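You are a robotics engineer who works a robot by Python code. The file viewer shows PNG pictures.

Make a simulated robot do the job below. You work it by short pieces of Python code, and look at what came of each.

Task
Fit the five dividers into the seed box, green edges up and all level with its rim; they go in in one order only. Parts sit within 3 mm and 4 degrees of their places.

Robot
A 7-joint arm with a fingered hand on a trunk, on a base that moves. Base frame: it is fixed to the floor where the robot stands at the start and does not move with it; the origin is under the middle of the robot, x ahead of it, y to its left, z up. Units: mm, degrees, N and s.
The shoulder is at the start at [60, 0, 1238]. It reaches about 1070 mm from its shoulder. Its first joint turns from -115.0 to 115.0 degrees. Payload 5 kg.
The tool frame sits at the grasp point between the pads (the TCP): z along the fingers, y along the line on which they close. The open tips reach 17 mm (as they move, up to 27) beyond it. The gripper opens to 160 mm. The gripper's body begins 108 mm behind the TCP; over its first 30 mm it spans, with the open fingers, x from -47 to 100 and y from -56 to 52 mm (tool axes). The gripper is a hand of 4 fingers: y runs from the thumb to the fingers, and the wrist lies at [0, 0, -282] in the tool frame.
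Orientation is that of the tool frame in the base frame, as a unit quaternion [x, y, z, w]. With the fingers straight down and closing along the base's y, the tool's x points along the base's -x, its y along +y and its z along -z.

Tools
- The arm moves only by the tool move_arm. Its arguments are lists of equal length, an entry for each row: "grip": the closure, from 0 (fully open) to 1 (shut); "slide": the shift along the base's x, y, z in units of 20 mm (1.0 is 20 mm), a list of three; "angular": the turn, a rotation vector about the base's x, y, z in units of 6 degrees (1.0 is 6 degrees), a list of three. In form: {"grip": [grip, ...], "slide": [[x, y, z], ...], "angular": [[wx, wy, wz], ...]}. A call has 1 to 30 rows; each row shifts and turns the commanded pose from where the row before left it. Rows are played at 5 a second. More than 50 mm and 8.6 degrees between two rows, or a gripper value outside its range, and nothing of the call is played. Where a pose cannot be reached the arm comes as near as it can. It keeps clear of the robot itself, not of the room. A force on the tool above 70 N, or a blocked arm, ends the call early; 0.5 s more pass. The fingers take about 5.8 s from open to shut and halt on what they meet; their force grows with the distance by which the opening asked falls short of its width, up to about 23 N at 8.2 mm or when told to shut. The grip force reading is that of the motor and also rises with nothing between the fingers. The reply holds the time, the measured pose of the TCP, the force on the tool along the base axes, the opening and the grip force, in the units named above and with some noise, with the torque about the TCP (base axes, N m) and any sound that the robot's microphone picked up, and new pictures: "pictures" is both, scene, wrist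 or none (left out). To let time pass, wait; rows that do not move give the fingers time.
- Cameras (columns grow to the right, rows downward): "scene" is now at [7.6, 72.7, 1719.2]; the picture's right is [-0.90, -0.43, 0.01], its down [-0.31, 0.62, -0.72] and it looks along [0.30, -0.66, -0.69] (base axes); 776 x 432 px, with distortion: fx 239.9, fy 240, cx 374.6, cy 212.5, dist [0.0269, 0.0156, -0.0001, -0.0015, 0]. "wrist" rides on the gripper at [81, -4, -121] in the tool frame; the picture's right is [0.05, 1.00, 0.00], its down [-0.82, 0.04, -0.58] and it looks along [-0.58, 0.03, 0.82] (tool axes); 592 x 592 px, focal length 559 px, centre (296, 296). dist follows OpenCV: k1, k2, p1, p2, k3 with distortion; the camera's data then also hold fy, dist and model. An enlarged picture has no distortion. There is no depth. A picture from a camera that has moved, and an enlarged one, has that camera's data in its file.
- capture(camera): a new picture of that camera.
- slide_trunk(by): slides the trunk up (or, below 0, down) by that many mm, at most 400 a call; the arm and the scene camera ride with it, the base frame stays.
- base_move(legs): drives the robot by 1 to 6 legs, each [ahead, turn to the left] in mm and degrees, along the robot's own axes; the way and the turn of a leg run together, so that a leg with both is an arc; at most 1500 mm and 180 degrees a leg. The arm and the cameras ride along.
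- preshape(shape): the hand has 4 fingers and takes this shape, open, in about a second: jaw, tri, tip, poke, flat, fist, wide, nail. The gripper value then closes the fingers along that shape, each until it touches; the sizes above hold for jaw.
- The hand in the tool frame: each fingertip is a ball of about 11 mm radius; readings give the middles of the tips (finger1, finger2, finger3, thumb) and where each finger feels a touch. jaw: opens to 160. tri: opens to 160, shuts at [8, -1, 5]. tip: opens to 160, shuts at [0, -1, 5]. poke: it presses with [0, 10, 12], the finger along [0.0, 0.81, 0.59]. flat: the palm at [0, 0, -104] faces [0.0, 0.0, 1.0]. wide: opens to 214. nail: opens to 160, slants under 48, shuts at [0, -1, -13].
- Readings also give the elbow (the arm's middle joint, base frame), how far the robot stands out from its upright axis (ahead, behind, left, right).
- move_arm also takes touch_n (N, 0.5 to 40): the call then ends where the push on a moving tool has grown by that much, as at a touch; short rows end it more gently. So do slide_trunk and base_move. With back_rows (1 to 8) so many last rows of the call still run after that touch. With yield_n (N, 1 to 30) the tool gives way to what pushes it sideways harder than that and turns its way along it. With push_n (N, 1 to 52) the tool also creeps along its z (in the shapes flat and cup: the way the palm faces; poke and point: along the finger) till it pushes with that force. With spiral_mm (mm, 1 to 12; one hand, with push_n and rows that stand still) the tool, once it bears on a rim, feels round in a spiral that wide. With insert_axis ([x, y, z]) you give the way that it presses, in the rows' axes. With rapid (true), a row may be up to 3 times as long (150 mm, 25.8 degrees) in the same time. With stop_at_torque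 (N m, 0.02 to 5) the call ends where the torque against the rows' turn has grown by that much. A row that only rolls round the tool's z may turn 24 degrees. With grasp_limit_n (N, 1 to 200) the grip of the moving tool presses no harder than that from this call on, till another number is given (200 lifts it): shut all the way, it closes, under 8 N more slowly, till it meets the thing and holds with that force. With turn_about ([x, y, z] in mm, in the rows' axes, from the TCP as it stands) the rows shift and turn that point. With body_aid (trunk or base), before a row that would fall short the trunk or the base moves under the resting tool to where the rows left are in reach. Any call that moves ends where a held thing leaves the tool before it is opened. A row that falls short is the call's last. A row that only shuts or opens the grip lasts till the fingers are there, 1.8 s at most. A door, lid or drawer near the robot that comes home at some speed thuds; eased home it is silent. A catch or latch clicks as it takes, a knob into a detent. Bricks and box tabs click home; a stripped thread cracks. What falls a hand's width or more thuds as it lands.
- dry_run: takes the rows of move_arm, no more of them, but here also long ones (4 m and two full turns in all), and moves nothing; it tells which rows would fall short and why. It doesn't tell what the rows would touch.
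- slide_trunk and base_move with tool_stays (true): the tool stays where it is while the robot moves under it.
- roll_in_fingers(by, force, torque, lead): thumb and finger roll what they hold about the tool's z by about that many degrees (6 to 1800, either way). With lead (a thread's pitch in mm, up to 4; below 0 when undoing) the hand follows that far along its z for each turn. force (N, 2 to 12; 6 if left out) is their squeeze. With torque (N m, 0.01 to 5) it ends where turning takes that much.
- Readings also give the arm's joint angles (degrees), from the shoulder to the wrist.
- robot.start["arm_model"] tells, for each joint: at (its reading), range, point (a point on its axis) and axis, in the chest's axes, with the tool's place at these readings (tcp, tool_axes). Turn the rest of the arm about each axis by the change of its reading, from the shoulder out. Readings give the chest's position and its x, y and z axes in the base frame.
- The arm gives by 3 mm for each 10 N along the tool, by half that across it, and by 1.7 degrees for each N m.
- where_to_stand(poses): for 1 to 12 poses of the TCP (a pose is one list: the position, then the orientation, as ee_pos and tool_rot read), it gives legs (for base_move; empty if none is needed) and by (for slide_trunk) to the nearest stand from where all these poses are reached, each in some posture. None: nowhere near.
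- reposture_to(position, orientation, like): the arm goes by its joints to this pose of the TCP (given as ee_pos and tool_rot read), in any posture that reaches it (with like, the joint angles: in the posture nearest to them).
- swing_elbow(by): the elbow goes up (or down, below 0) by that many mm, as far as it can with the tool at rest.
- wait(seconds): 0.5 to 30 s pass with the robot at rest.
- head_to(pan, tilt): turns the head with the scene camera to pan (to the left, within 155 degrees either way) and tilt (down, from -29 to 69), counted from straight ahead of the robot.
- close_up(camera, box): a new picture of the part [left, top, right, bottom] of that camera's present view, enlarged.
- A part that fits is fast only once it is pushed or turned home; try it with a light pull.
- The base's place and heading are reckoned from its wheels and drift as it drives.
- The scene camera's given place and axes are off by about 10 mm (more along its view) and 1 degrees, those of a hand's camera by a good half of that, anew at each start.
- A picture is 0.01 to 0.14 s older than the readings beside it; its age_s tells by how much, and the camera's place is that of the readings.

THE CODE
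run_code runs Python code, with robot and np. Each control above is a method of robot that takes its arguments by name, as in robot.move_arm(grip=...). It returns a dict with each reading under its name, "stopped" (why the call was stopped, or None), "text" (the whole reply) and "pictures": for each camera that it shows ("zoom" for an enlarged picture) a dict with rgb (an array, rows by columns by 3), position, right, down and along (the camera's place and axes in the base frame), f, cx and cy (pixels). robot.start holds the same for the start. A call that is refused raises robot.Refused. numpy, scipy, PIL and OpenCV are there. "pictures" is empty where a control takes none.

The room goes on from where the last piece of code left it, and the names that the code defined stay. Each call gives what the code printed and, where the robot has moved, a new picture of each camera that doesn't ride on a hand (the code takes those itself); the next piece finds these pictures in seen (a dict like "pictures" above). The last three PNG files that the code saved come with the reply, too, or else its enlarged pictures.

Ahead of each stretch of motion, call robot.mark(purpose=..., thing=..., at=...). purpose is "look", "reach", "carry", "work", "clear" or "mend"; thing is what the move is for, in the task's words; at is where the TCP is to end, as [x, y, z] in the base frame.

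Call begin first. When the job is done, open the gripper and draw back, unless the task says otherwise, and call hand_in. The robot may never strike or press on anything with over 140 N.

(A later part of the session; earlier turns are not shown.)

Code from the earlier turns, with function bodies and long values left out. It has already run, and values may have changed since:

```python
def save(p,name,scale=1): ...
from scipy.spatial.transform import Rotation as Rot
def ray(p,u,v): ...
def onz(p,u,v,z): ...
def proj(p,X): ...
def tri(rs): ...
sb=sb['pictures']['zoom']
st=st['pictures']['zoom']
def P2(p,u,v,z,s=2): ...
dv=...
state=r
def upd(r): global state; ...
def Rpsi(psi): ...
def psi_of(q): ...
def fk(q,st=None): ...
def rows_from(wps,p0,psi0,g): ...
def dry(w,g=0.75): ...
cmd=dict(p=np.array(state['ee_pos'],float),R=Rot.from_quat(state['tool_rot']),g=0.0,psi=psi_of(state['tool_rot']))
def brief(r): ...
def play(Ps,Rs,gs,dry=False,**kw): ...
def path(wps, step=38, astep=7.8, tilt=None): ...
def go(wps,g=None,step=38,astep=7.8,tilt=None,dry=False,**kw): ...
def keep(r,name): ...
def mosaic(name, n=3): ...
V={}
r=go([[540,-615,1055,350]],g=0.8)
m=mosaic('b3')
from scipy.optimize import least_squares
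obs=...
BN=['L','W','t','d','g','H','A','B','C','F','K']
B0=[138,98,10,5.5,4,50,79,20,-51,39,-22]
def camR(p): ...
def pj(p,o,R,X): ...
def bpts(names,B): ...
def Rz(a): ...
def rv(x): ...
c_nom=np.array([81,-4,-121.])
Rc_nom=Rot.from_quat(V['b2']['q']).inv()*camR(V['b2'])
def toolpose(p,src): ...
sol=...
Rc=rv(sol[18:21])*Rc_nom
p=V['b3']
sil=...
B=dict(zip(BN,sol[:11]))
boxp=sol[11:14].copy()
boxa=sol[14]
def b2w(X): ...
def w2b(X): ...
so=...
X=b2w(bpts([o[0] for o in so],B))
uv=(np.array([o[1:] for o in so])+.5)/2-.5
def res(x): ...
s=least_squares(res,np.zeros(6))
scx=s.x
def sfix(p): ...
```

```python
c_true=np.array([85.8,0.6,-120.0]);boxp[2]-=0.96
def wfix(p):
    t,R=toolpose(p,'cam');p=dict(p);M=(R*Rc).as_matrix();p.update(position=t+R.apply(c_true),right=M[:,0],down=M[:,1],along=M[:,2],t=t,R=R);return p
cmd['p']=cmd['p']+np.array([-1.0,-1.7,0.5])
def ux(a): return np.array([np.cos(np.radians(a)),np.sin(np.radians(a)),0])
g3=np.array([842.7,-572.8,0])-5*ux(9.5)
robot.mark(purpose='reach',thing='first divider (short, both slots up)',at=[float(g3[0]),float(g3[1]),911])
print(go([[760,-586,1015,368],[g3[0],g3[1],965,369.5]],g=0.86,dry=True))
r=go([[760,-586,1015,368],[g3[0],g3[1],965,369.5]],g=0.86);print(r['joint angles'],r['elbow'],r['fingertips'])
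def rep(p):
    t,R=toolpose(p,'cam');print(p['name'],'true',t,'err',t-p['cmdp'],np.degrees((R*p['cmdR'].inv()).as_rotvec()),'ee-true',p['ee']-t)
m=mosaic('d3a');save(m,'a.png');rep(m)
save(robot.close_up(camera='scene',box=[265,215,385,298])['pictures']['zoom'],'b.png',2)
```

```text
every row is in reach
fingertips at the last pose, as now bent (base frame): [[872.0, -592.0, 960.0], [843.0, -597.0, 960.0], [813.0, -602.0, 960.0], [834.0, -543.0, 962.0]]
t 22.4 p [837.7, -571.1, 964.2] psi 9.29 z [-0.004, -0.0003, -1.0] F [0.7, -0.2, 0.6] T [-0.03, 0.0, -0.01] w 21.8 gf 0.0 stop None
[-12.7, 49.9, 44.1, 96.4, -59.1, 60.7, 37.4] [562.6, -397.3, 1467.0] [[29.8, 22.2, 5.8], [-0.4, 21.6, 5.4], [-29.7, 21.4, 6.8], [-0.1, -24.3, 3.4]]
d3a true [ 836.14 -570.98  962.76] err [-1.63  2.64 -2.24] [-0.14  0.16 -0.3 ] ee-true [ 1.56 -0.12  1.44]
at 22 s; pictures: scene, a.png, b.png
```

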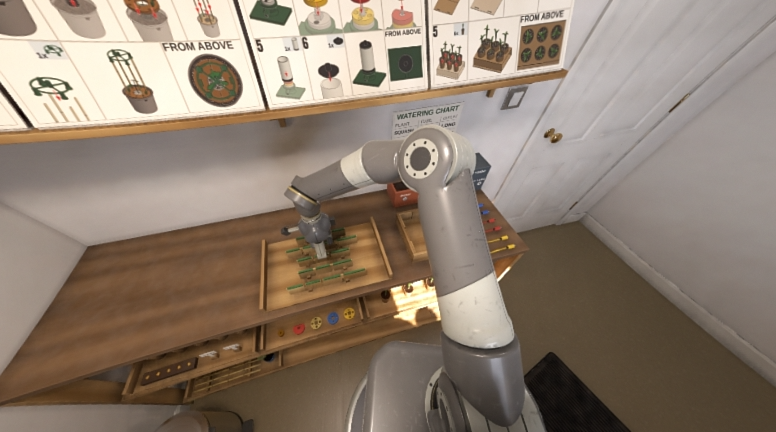

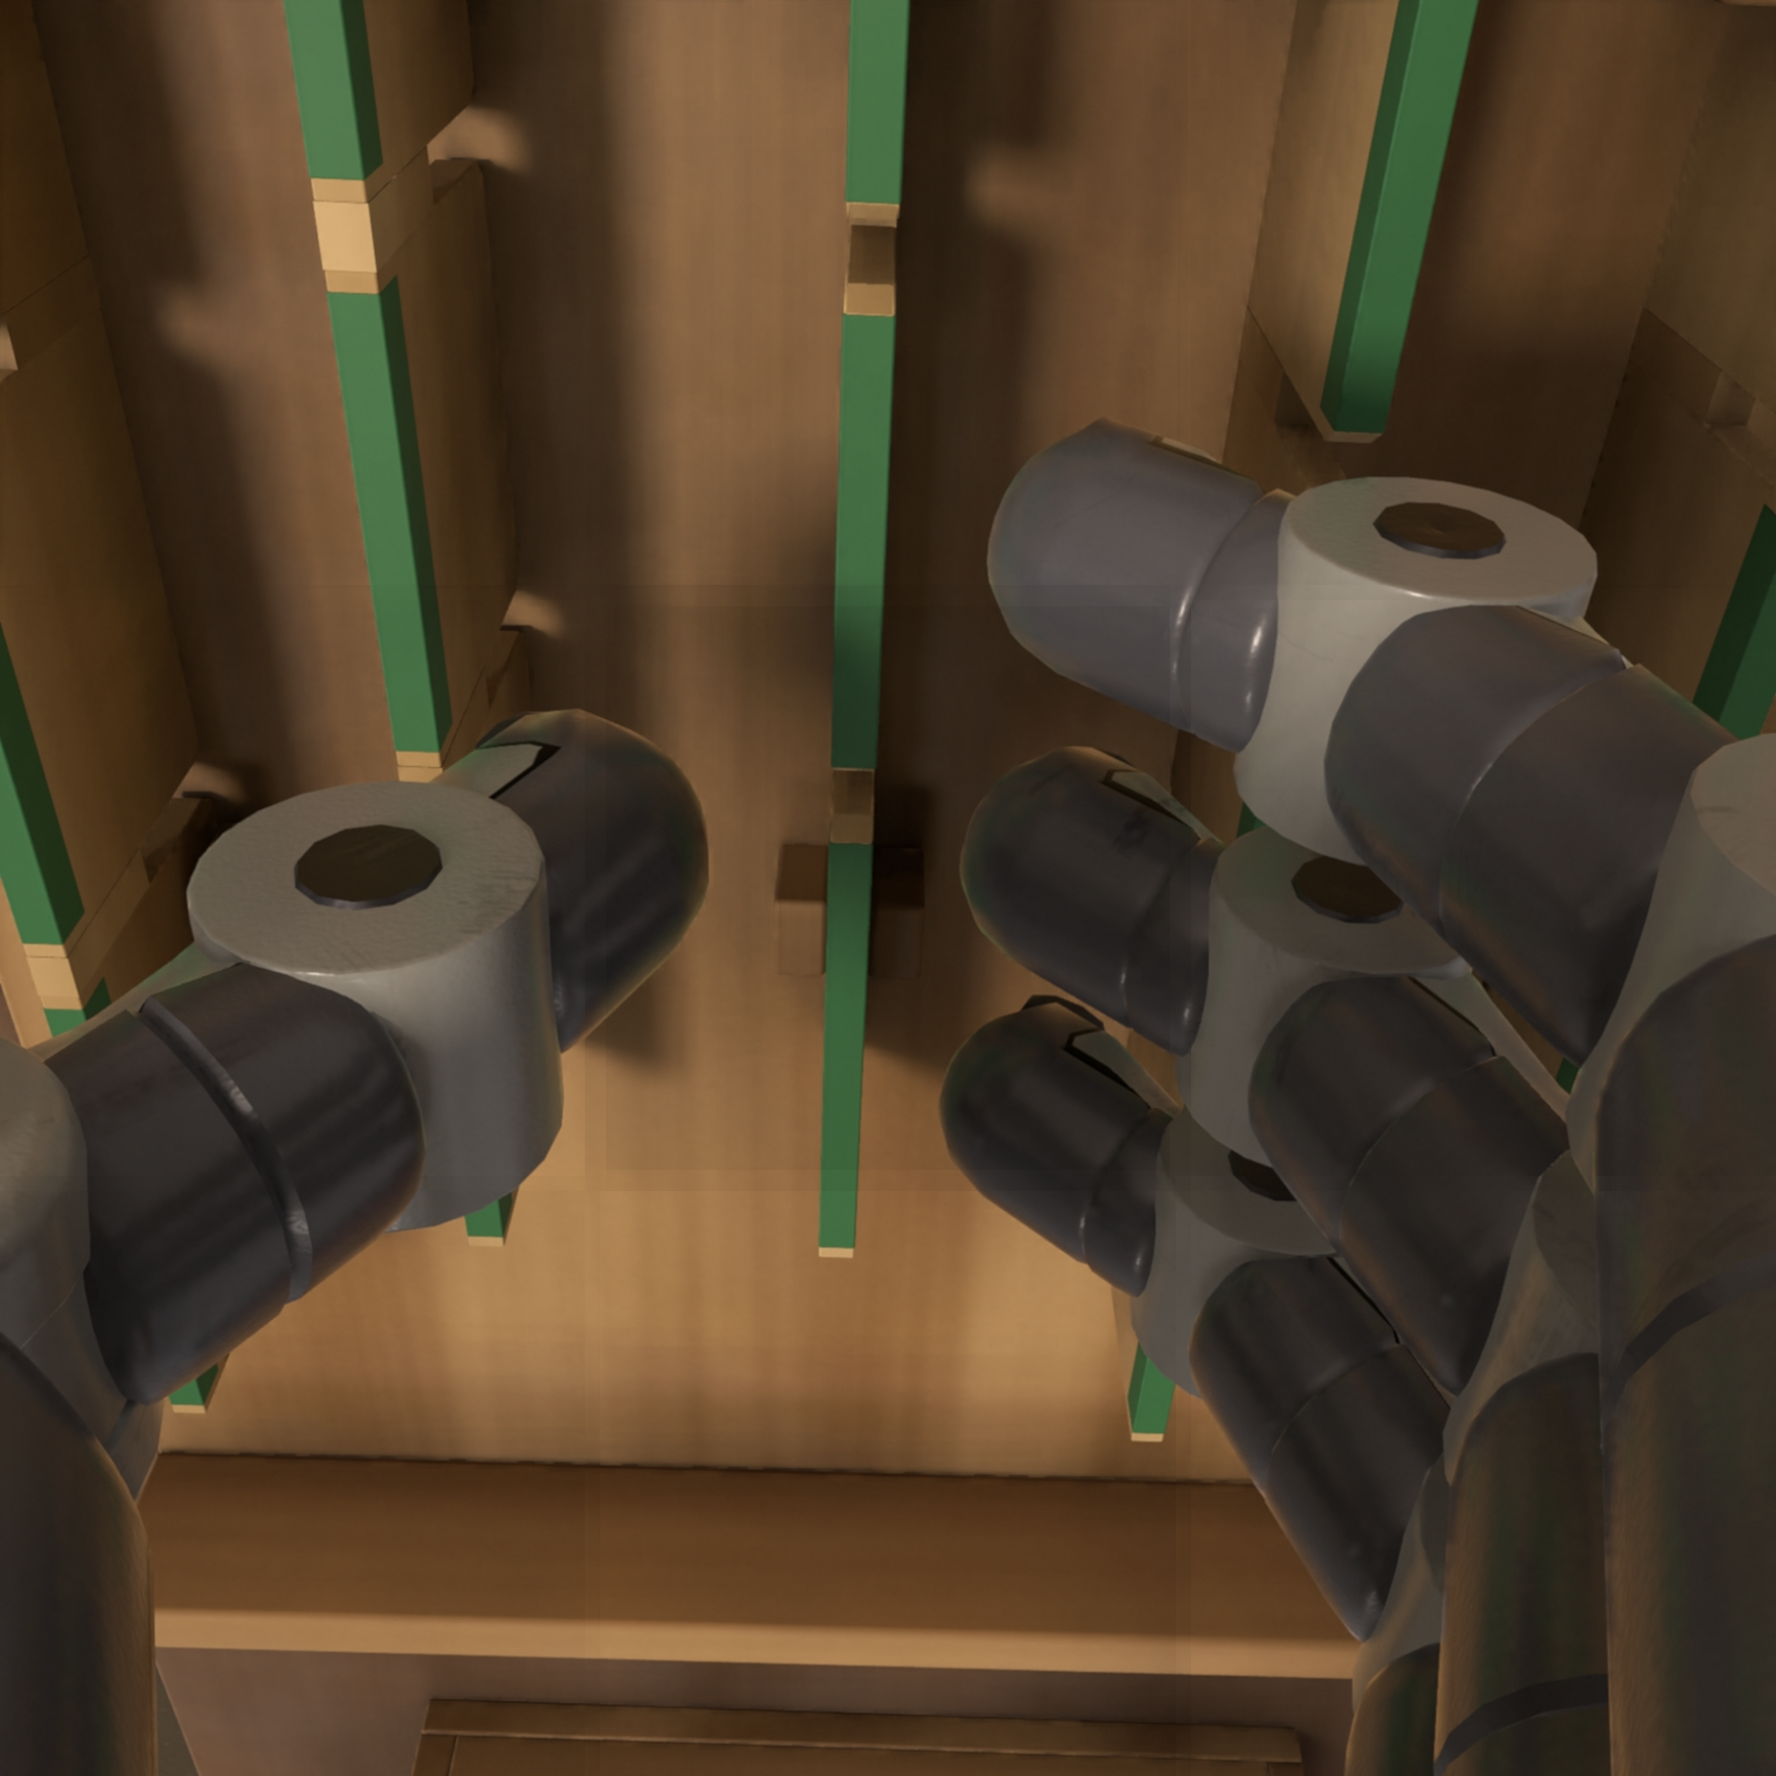

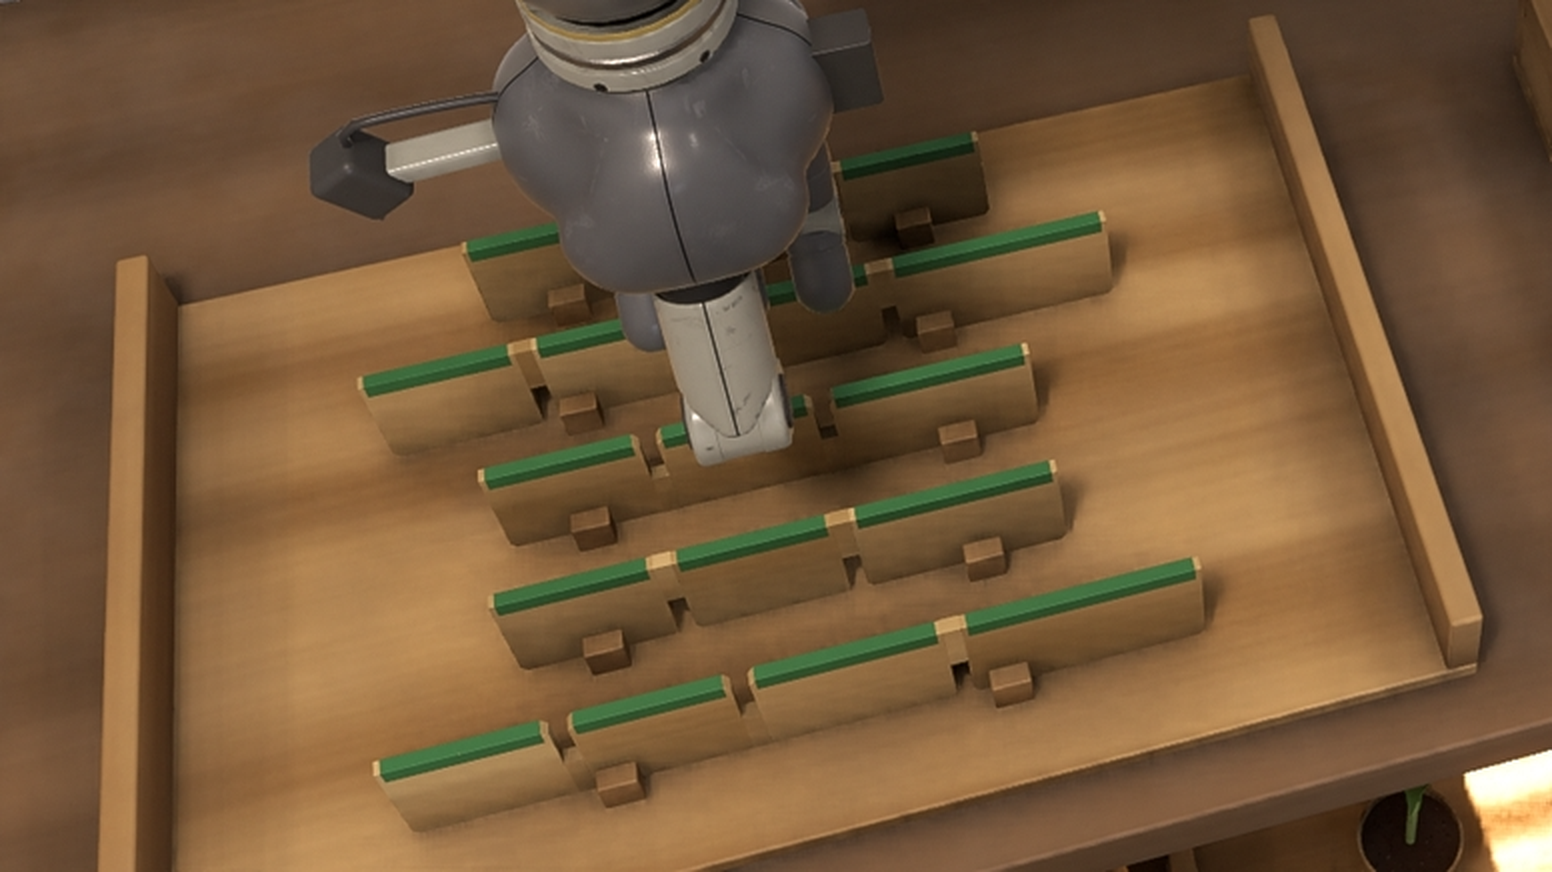

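```python
from scipy.ndimage import map_coordinates,gaussian_filter1d
def green_strip(p,u0,v0,v1,half=70):
    # left and right edge of the green strip per row
    I=p['rgb'].astype(float);G=(I[...,1]-I[...,0])
    Gn=G/(I[...,1]+I[...,0]+10);out=[]
    for v in range(v0,v1):
        uc=int(u0(v));seg=Gn[v,uc-half:uc+half]>0.08
        if seg.sum()<15: continue
        i=np.where(seg)[0];a,b=i[0]+uc-half,i[-1]+uc-half
        if b-a+1>len(i)+2: continue
        row=G[v]
        def edge(e,sg):
            xs=e+sg*np.arange(-6,7);y=row[xs];lo,hi=y[:2].mean(),y[-2:].mean()
            return xs[-1]+sg*.5-sg*np.clip((y-lo)/(hi-lo),0,1).sum()
        out.append((v,edge(a,1),edge(b,-1)))
    return np.array(out)
p=wfix(V['d3a'])
E=green_strip(p,lambda v:880-v*43/1250,2,1300)
br=np.where(np.diff(E[:,0])>5)[0];print([(E[i,0],E[i+1,0]) for i in br],E[-1])
for Z in (913,915,917):
    Q=[onz(p,*q,Z) for q in [(873,203),(869,315),(853,769),(851,843),(837,1248),(836,1256)]]
    s=[(q-Q[-1])@ux(9.5) for q in Q];print(Z,Q[-1],np.round(s,2),(s[0]+s[1])/2,(s[2]+s[3])/2)
    Lq=np.array([onz(p,e[1],e[0],Z) for e in E]);Rq=np.array([onz(p,e[2],e[0],Z) for e in E]);Cq=(Lq+Rq)/2
    k=np.polyfit(Cq[:,0]-838,Cq[:,1],1);print(' ang',np.degrees(np.arctan(k[0])),'y@838',k[1],'width',np.median(np.linalg.norm(Lq-Rq,axis=1)))
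    print(' ends',[onz(p,*q,Z) for q in [(188,1411),(486,1244),(1147,1440)]])
    print(' scene',[P2(sfix(st),*dv[k][-1],Z) for k in (1,2,4,3)])
```

```text
[(np.float64(202.0), np.float64(316.0)), (np.float64(767.0), np.float64(845.0))] [1246.    819.11  854.09]
913 [ 737.59 -588.76  913.  ] [146.81 136.19  83.34  72.85   1.7    0.  ] 141.5002991549292 78.09687364426776
 ang 9.647874164749217 y@838 -571.6840040764142 width 5.343837010464411
 ends [array([ 680.84, -494.88,  913.  ]), array([ 729.36, -538.41,  913.  ]), array([ 705.86, -646.05,  913.  ])]
 scene [array([ 687.73, -499.7 ,  913.  ]), array([ 736.37, -542.73,  913.  ]), array([ 713.72, -649.05,  913.  ]), array([ 744.91, -592.02,  913.  ])]
915 [ 739.76 -588.39  915.  ] [145.08 134.58  82.36  71.99   1.68   0.  ] 139.83061605451985 77.17534181078486
 ang 9.647874164749446 y@838 -571.6845652247157 width 5.2807805052767405
 ends [array([ 683.67, -495.62,  915.  ]), array([ 731.62, -538.64,  915.  ]), array([ 708.41, -645.  ,  915.  ])]
 scene [array([ 687.73, -498.69,  915.  ]), array([ 736.25, -541.62,  915.  ]), array([ 713.65, -647.68,  915.  ]), array([ 744.77, -590.78,  915.  ])]
917 [ 741.92 -588.03  917.  ] [143.35 132.98  81.38  71.13   1.66   0.  ] 138.1609329541105 76.25380997730176
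 ang 9.647874164749247 y@838 -571.6851263730177 width 5.217724000089046
 ends [array([ 686.51, -496.36,  917.  ]), array([ 733.89, -538.86,  917.  ]), array([ 710.95, -643.96,  917.  ])]
 scene [array([ 687.74, -497.68,  917.  ]), array([ 736.13, -540.5 ,  917.  ]), array([ 713.59, -646.3 ,  917.  ]), array([ 744.63, -589.55,  917.  ])]
at 22 s; pictures: none, as the robot has not moved
```

```python
def now():
    p=robot.capture(camera='wrist')['pictures']['wrist'];return toolpose(p,'cam')
def sync(rot=True):
    t,R=now();cmd['p']=t
    if rot:
        cmd['R']=R;a=psi_of(R.as_quat());cmd['psi']=a+360*round((cmd['psi']-a)/360)
def err():
    t,R=now();print('true',t,'psi %.2f'%psi_of(R.as_quat()),'err',t-cmd['p'],np.degrees((R*cmd['R'].inv()).as_rotvec()),'ee-true',state['ee_pos']-t)
sync()
r=go([[832.8,-572.5,935,369.65],[832.6,-572.6,909.5,369.65]],g=0.86,step=14);err()
m=mosaic('d3b');save(m,'a.png')
def strip_fit(p,Z,u0):
    E=green_strip(p,u0,2,1770)
    br=np.where(np.diff(E[:,0])>5)[0];print([(int(E[i,0]),int(E[i+1,0])) for i in br],E[-1])
    Lq=np.array([onz(p,e[1],e[0],Z) for e in E]);Rq=np.array([onz(p,e[2],e[0],Z) for e in E]);Cq=(Lq+Rq)/2
    Ct=p['R'].inv().apply(Cq-p['t']);k=np.polyfit(Ct[:,0],Ct[:,1],1)
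    print('tool: yaw',np.degrees(k[0]),'y',k[1],'width',np.median(np.linalg.norm(Lq-Rq,axis=1)),'breaks',[(Ct[i,0].round(2),Ct[i+1,0].round(2)) for i in br],Ct[-1],'world',[(Cq[i],Cq[i+1]) for i in br],Cq[-1])
strip_fit(wfix(m),915,lambda v:850-v*30/1500)
strip_fit(wfix(V['d3a']),915,lambda v:880-v*43/1250)
```

```text
t 23.6 p [835.8, -573.3, 915.0] psi 9.76 z [-0.0018, -0.0022, -1.0] F [-0.4, 1.2, 2.6] T [-0.08, -0.01, -0.03] w 21.5 gf 0.1 stop None
true [ 836.67 -572.84  914.71] psi 9.63 err [ 4.07 -0.24  5.21] [-0.16  0.11 -0.02] ee-true [-0.87 -0.46  0.29]
[(346, 491), (1032, 1121)] [1552.    787.25  817.12]
tool: yaw -0.0030485997451873688 y -1.8840188613856363 width 5.357358725448464 breaks [(np.float64(48.62), np.float64(37.66)), (np.float64(-14.99), np.float64(-26.28))] [-97.23  -1.06  -0.06] world [(array([ 884.54, -564.27,  915.  ]), array([ 873.23, -563.18,  915.  ])), (array([ 821.74, -574.48,  915.  ]), array([ 810.46, -575.44,  915.  ]))] [ 740.63 -588.06  915.  ]
[(202, 316), (767, 845)] [1246.    819.11  854.09]
tool: yaw -0.4477022558837717 y 0.9125693626646111 width 5.2807805052767405 breaks [(np.float64(47.47), np.float64(36.64)), (np.float64(-15.07), np.float64(-26.08))] [-95.69   1.7   48.07] world [(array([ 883.25, -565.83,  915.  ]), array([ 872.07, -564.59,  915.  ])), (array([ 821.57, -576.15,  915.  ]), array([ 810.45, -576.41,  915.  ]))] [ 741.83 -588.08  915.  ]
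at 24 s; pictures: scene, a.png
```

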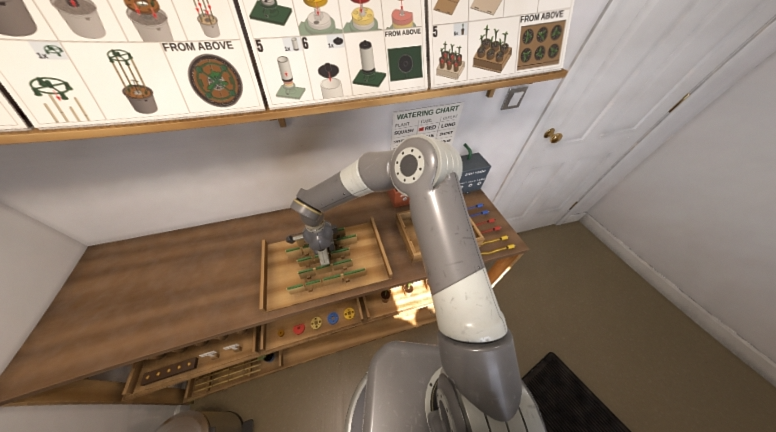

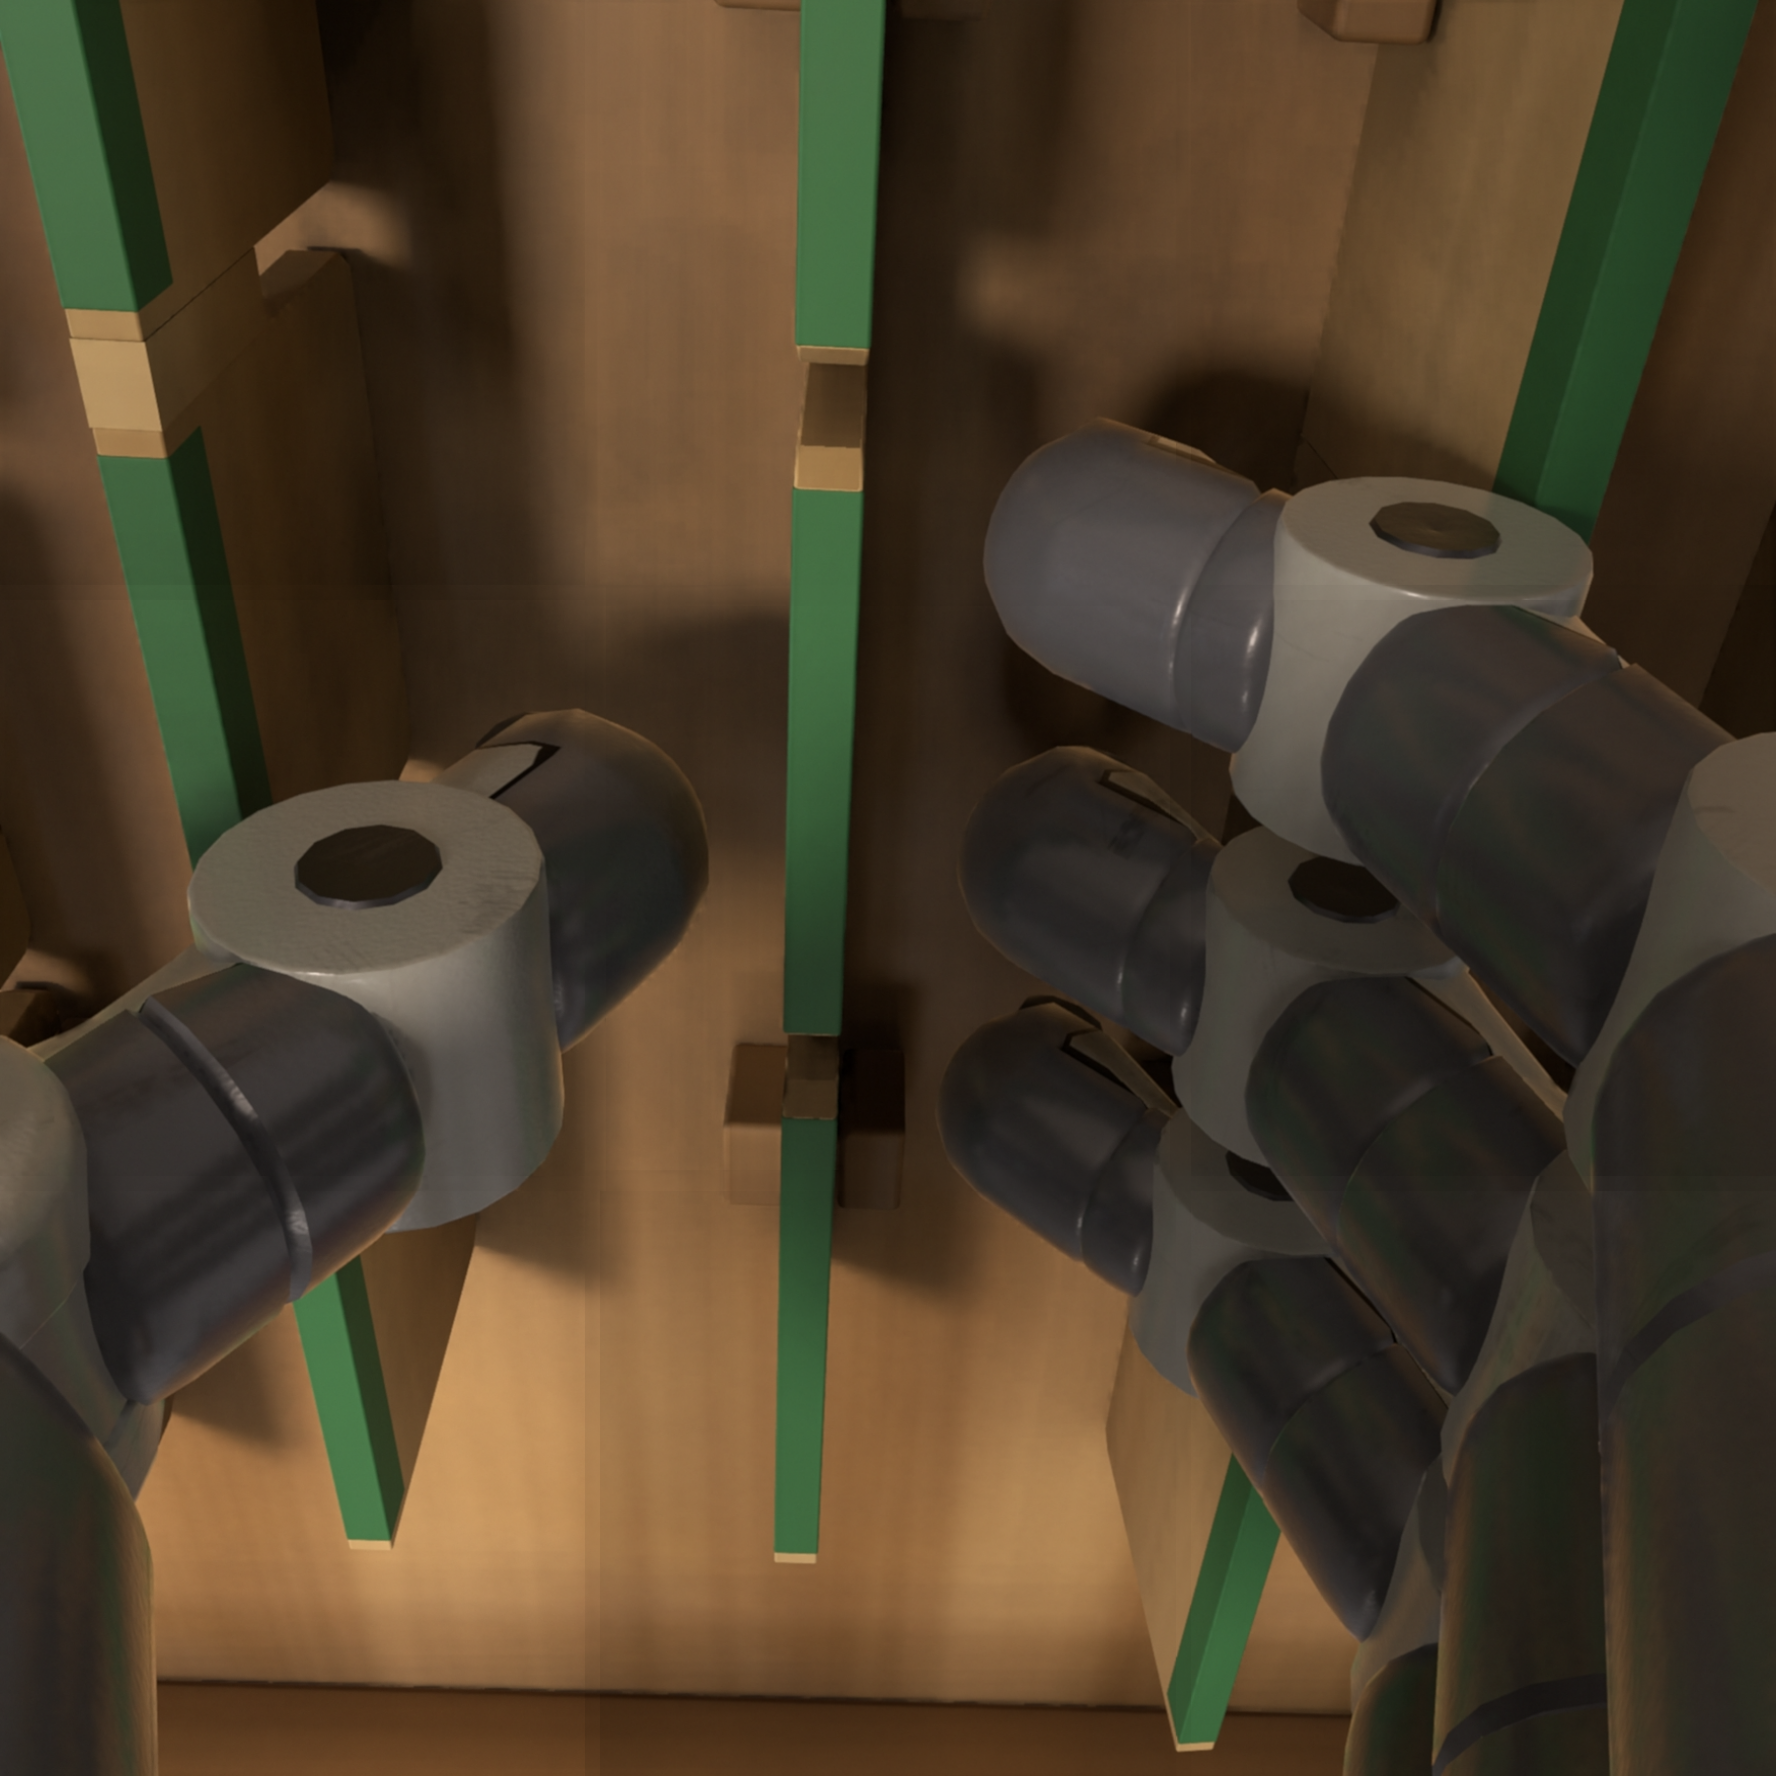

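```python
print(state['text'])
d=cmd['R'].apply([0,-1.4,0])
r=play([cmd['p']+d,cmd['p']+d,cmd['p']+d],[cmd['R']]*3,[0.93,1,1]);print(r['text'])
m=mosaic('d3c');save(m,'a.png')
```

```text
time_s: 23.6
ee_pos: [835.8, -573.3, 915.0]
tool_rot: [0.996, 0.085, -0.001, 0.001]
wrist_force: [-0.4, 1.2, 2.6]
torque: [-0.08, -0.01, -0.03]
grip_width: 21.5
gripper_force: 0.1
shape: jaw
fingertips: [[29.8, 22.2, 5.8], [-0.4, 21.6, 5.4], [-29.7, 21.4, 6.8], [-0.1, -24.3, 3.4]]
touch: [[30.4, 50.4, -4.1], [0.4, 49.9, -4.5], [-29.8, 49.8, -3.7], -]
joint angles: [-14.6, 54.4, 40.8, 95.8, -60.8, 55.8, 40.1]
elbow: [567.9, -414.2, 1440.0]
joints allow a turn about the tool's z of: [230.0, -210.0]
trunk travel left (down, up): [-847.0, 143.0]
robot x, y, heading: [536.3, -25.5, -101.3]
stands out: [561.0, 302.0, 503.0, 345.0]
chest position: [535.8, -25.8, 1237.8]
chest axes: [[-0.1959, -0.9806, 0.0001], [0.9806, -0.1959, 0.0001], [0.0, 0.0002, 1.0]]
head pan, tilt: [5.1, 50.0]
t 25.4 p [835.6, -571.8, 913.0] psi 9.76 z [-0.0018, -0.0022, -1.0] F [1.0, -1.1, 0.2] T [-0.06, 0.0, -0.01] w 1.1 gf 23.4 stop None
time_s: 25.4
ee_pos: [835.6, -571.8, 913.0]
tool_rot: [0.996, 0.085, -0.001, 0.001]
wrist_force: [1.0, -1.1, 0.2]
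mean force: [-0.02, -1.14, 0.19]
torque: [-0.06, 0.0, -0.01]
grip_width: 1.1
gripper_force: 23.4
shape: jaw
fingertips: [[30.0, 9.6, 5.7], [-0.1, 9.4, 5.9], [-30.3, 10.1, 5.5], [0.4, -11.9, 4.0]]
touch: [[29.7, 2.0, 6.0], [0.4, 2.2, 6.0], [-29.6, 1.6, 6.2], [0.5, -2.9, 3.7]]
joint angles: [-14.5, 54.3, 40.7, 96.3, -60.9, 55.5, 40.5]
elbow: [568.6, -416.8, 1442.1]
joints allow a turn about the tool's z of: [230.0, -210.0]
trunk travel left (down, up): [-847.0, 143.0]
robot x, y, heading: [536.3, -25.5, -101.3]
stands out: [551.0, 302.0, 502.0, 345.0]
chest position: [536.1, -26.3, 1237.7]
chest axes: [[-0.196, -0.9806, -0.0002], [0.9806, -0.196, -0.0003], [0.0002, -0.0003, 1.0]]
head pan, tilt: [5.1, 50.0]
at 25 s; pictures: scene, a.png
```

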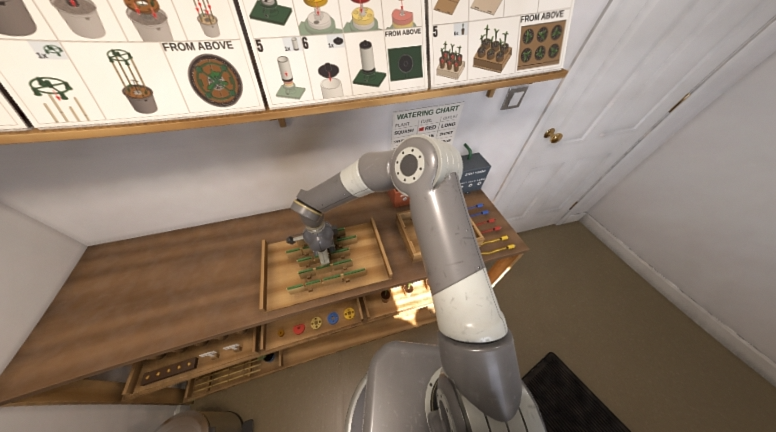

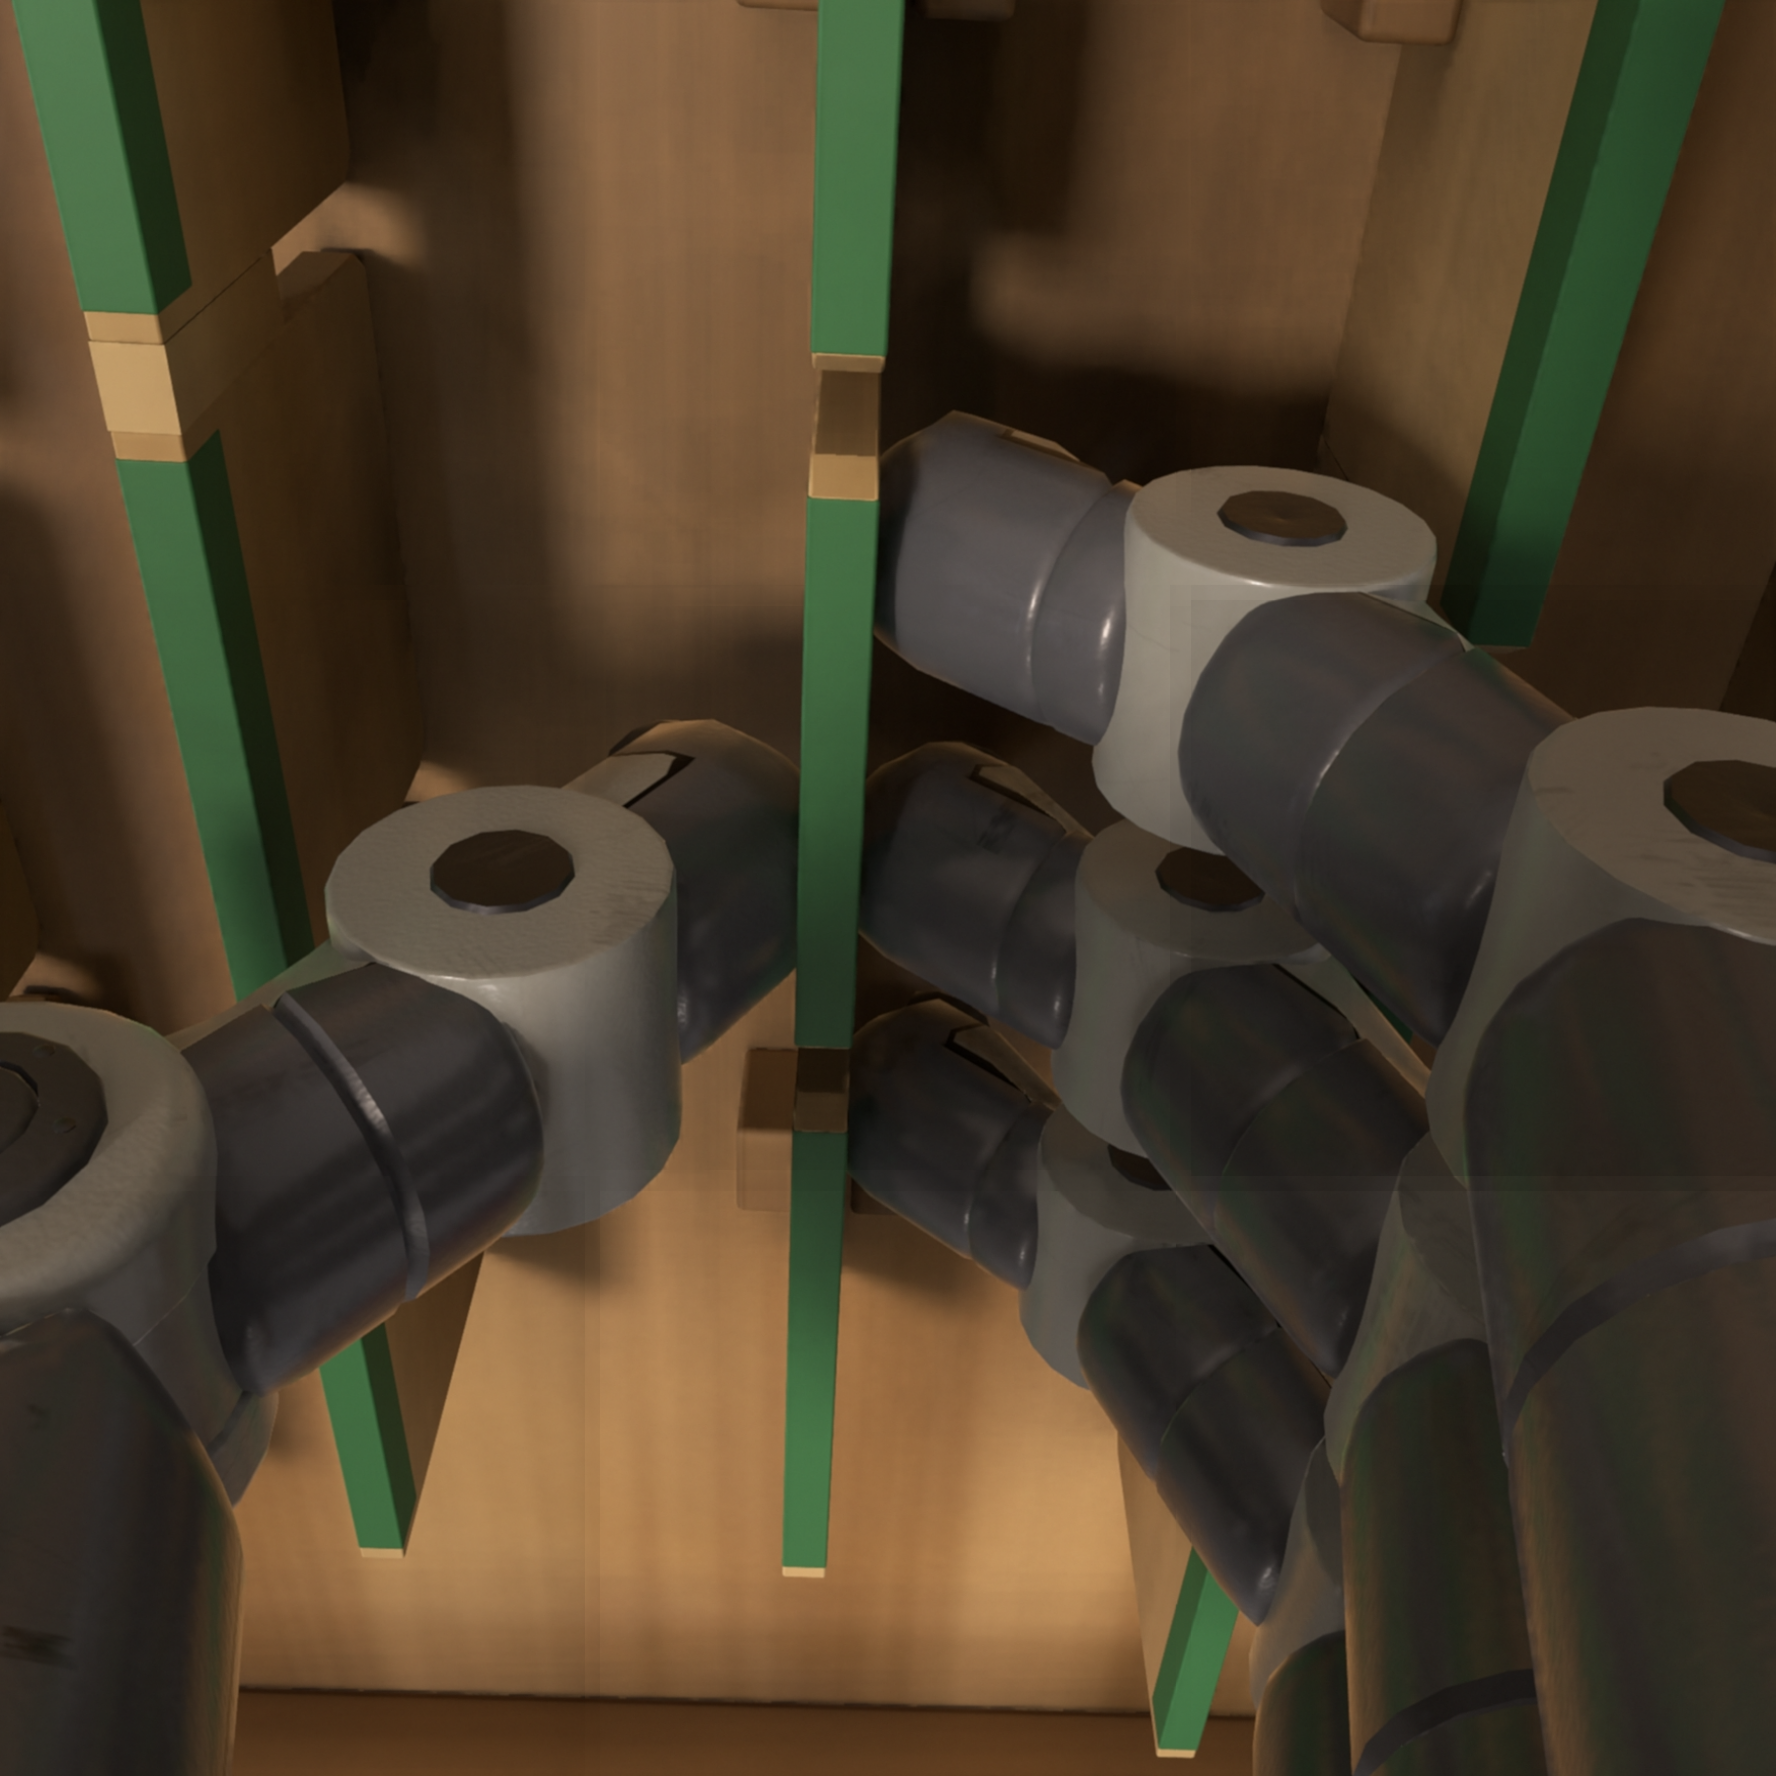

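```python
cmd['p']=np.array([835.3,-572.0,912.3])
tg=b2w([B['C'],-4.4,0]);print(tg)
robot.mark(purpose='carry',thing='first divider (short, both slots up)',at=[float(tg[0]),float(tg[1]),913])
x,y,_=cmd['p']
w=[[x,y,940,369.65],[x-2,y,978,369.65],[x-70,y-15,1000,378],[tg[0]+50,tg[1]+8,1000,452],[tg[0],tg[1],973,450+boxa]]
print(go(w,dry=True))
r=go(w);err();print(r['text'])
m=mosaic('d3d');save(m,'a.png')
zs=robot.close_up(camera='scene',box=[395,185,505,264])['pictures']['zoom'];save(zs,'b.png',2)
```

```text
[ 320.12 -674.96  916.68]
every row is in reach
fingertips at the last pose, as now bent (base frame): [[325.0, -644.0, 967.0], [330.0, -673.0, 967.0], [334.0, -703.0, 967.0], [308.0, -677.0, 969.0]]
t 29.2 p [319.8, -674.4, 972.3] psi 99.08 z [-0.0004, 0.0056, -1.0] F [1.2, 0.0, -0.5] T [-0.03, -0.03, 0.01] w 0.0 gf 11.6 stop None
true [ 318.31 -674.63  971.57] psi 98.99 err [-1.8   0.33 -1.43] [ 0.17 -0.01  0.06] ee-true [1.49 0.23 0.73]
time_s: 29.2
ee_pos: [319.8, -674.4, 972.3]
tool_rot: [0.649, 0.761, 0.002, -0.002]
wrist_force: [1.2, 0.0, -0.5]
torque: [-0.03, -0.03, 0.01]
grip_width: 0.0
gripper_force: 11.6
shape: jaw
fingertips: [[30.0, 0.0, 2.2], [0.7, 11.4, 7.5], [-29.4, -0.3, 3.3], [0.1, -6.3, 0.5]]
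joint angles: [39.5, 57.5, 50.4, 85.5, -68.1, 71.3, -107.5]
elbow: [280.7, -322.5, 1427.5]
joints allow a turn about the tool's z of: [360.0, -60.0]
trunk travel left (down, up): [-847.0, 143.0]
robot x, y, heading: [536.3, -25.5, -101.3]
stands out: [737.0, 302.0, 345.0, 345.0]
chest position: [535.7, -26.1, 1237.7]
chest axes: [[-0.1959, -0.9806, -0.0001], [0.9806, -0.1959, 0.0001], [-0.0001, -0.0001, 1.0]]
head pan, tilt: [5.1, 50.0]
heard: thud
at 29 s; pictures: scene, a.png, b.png
```

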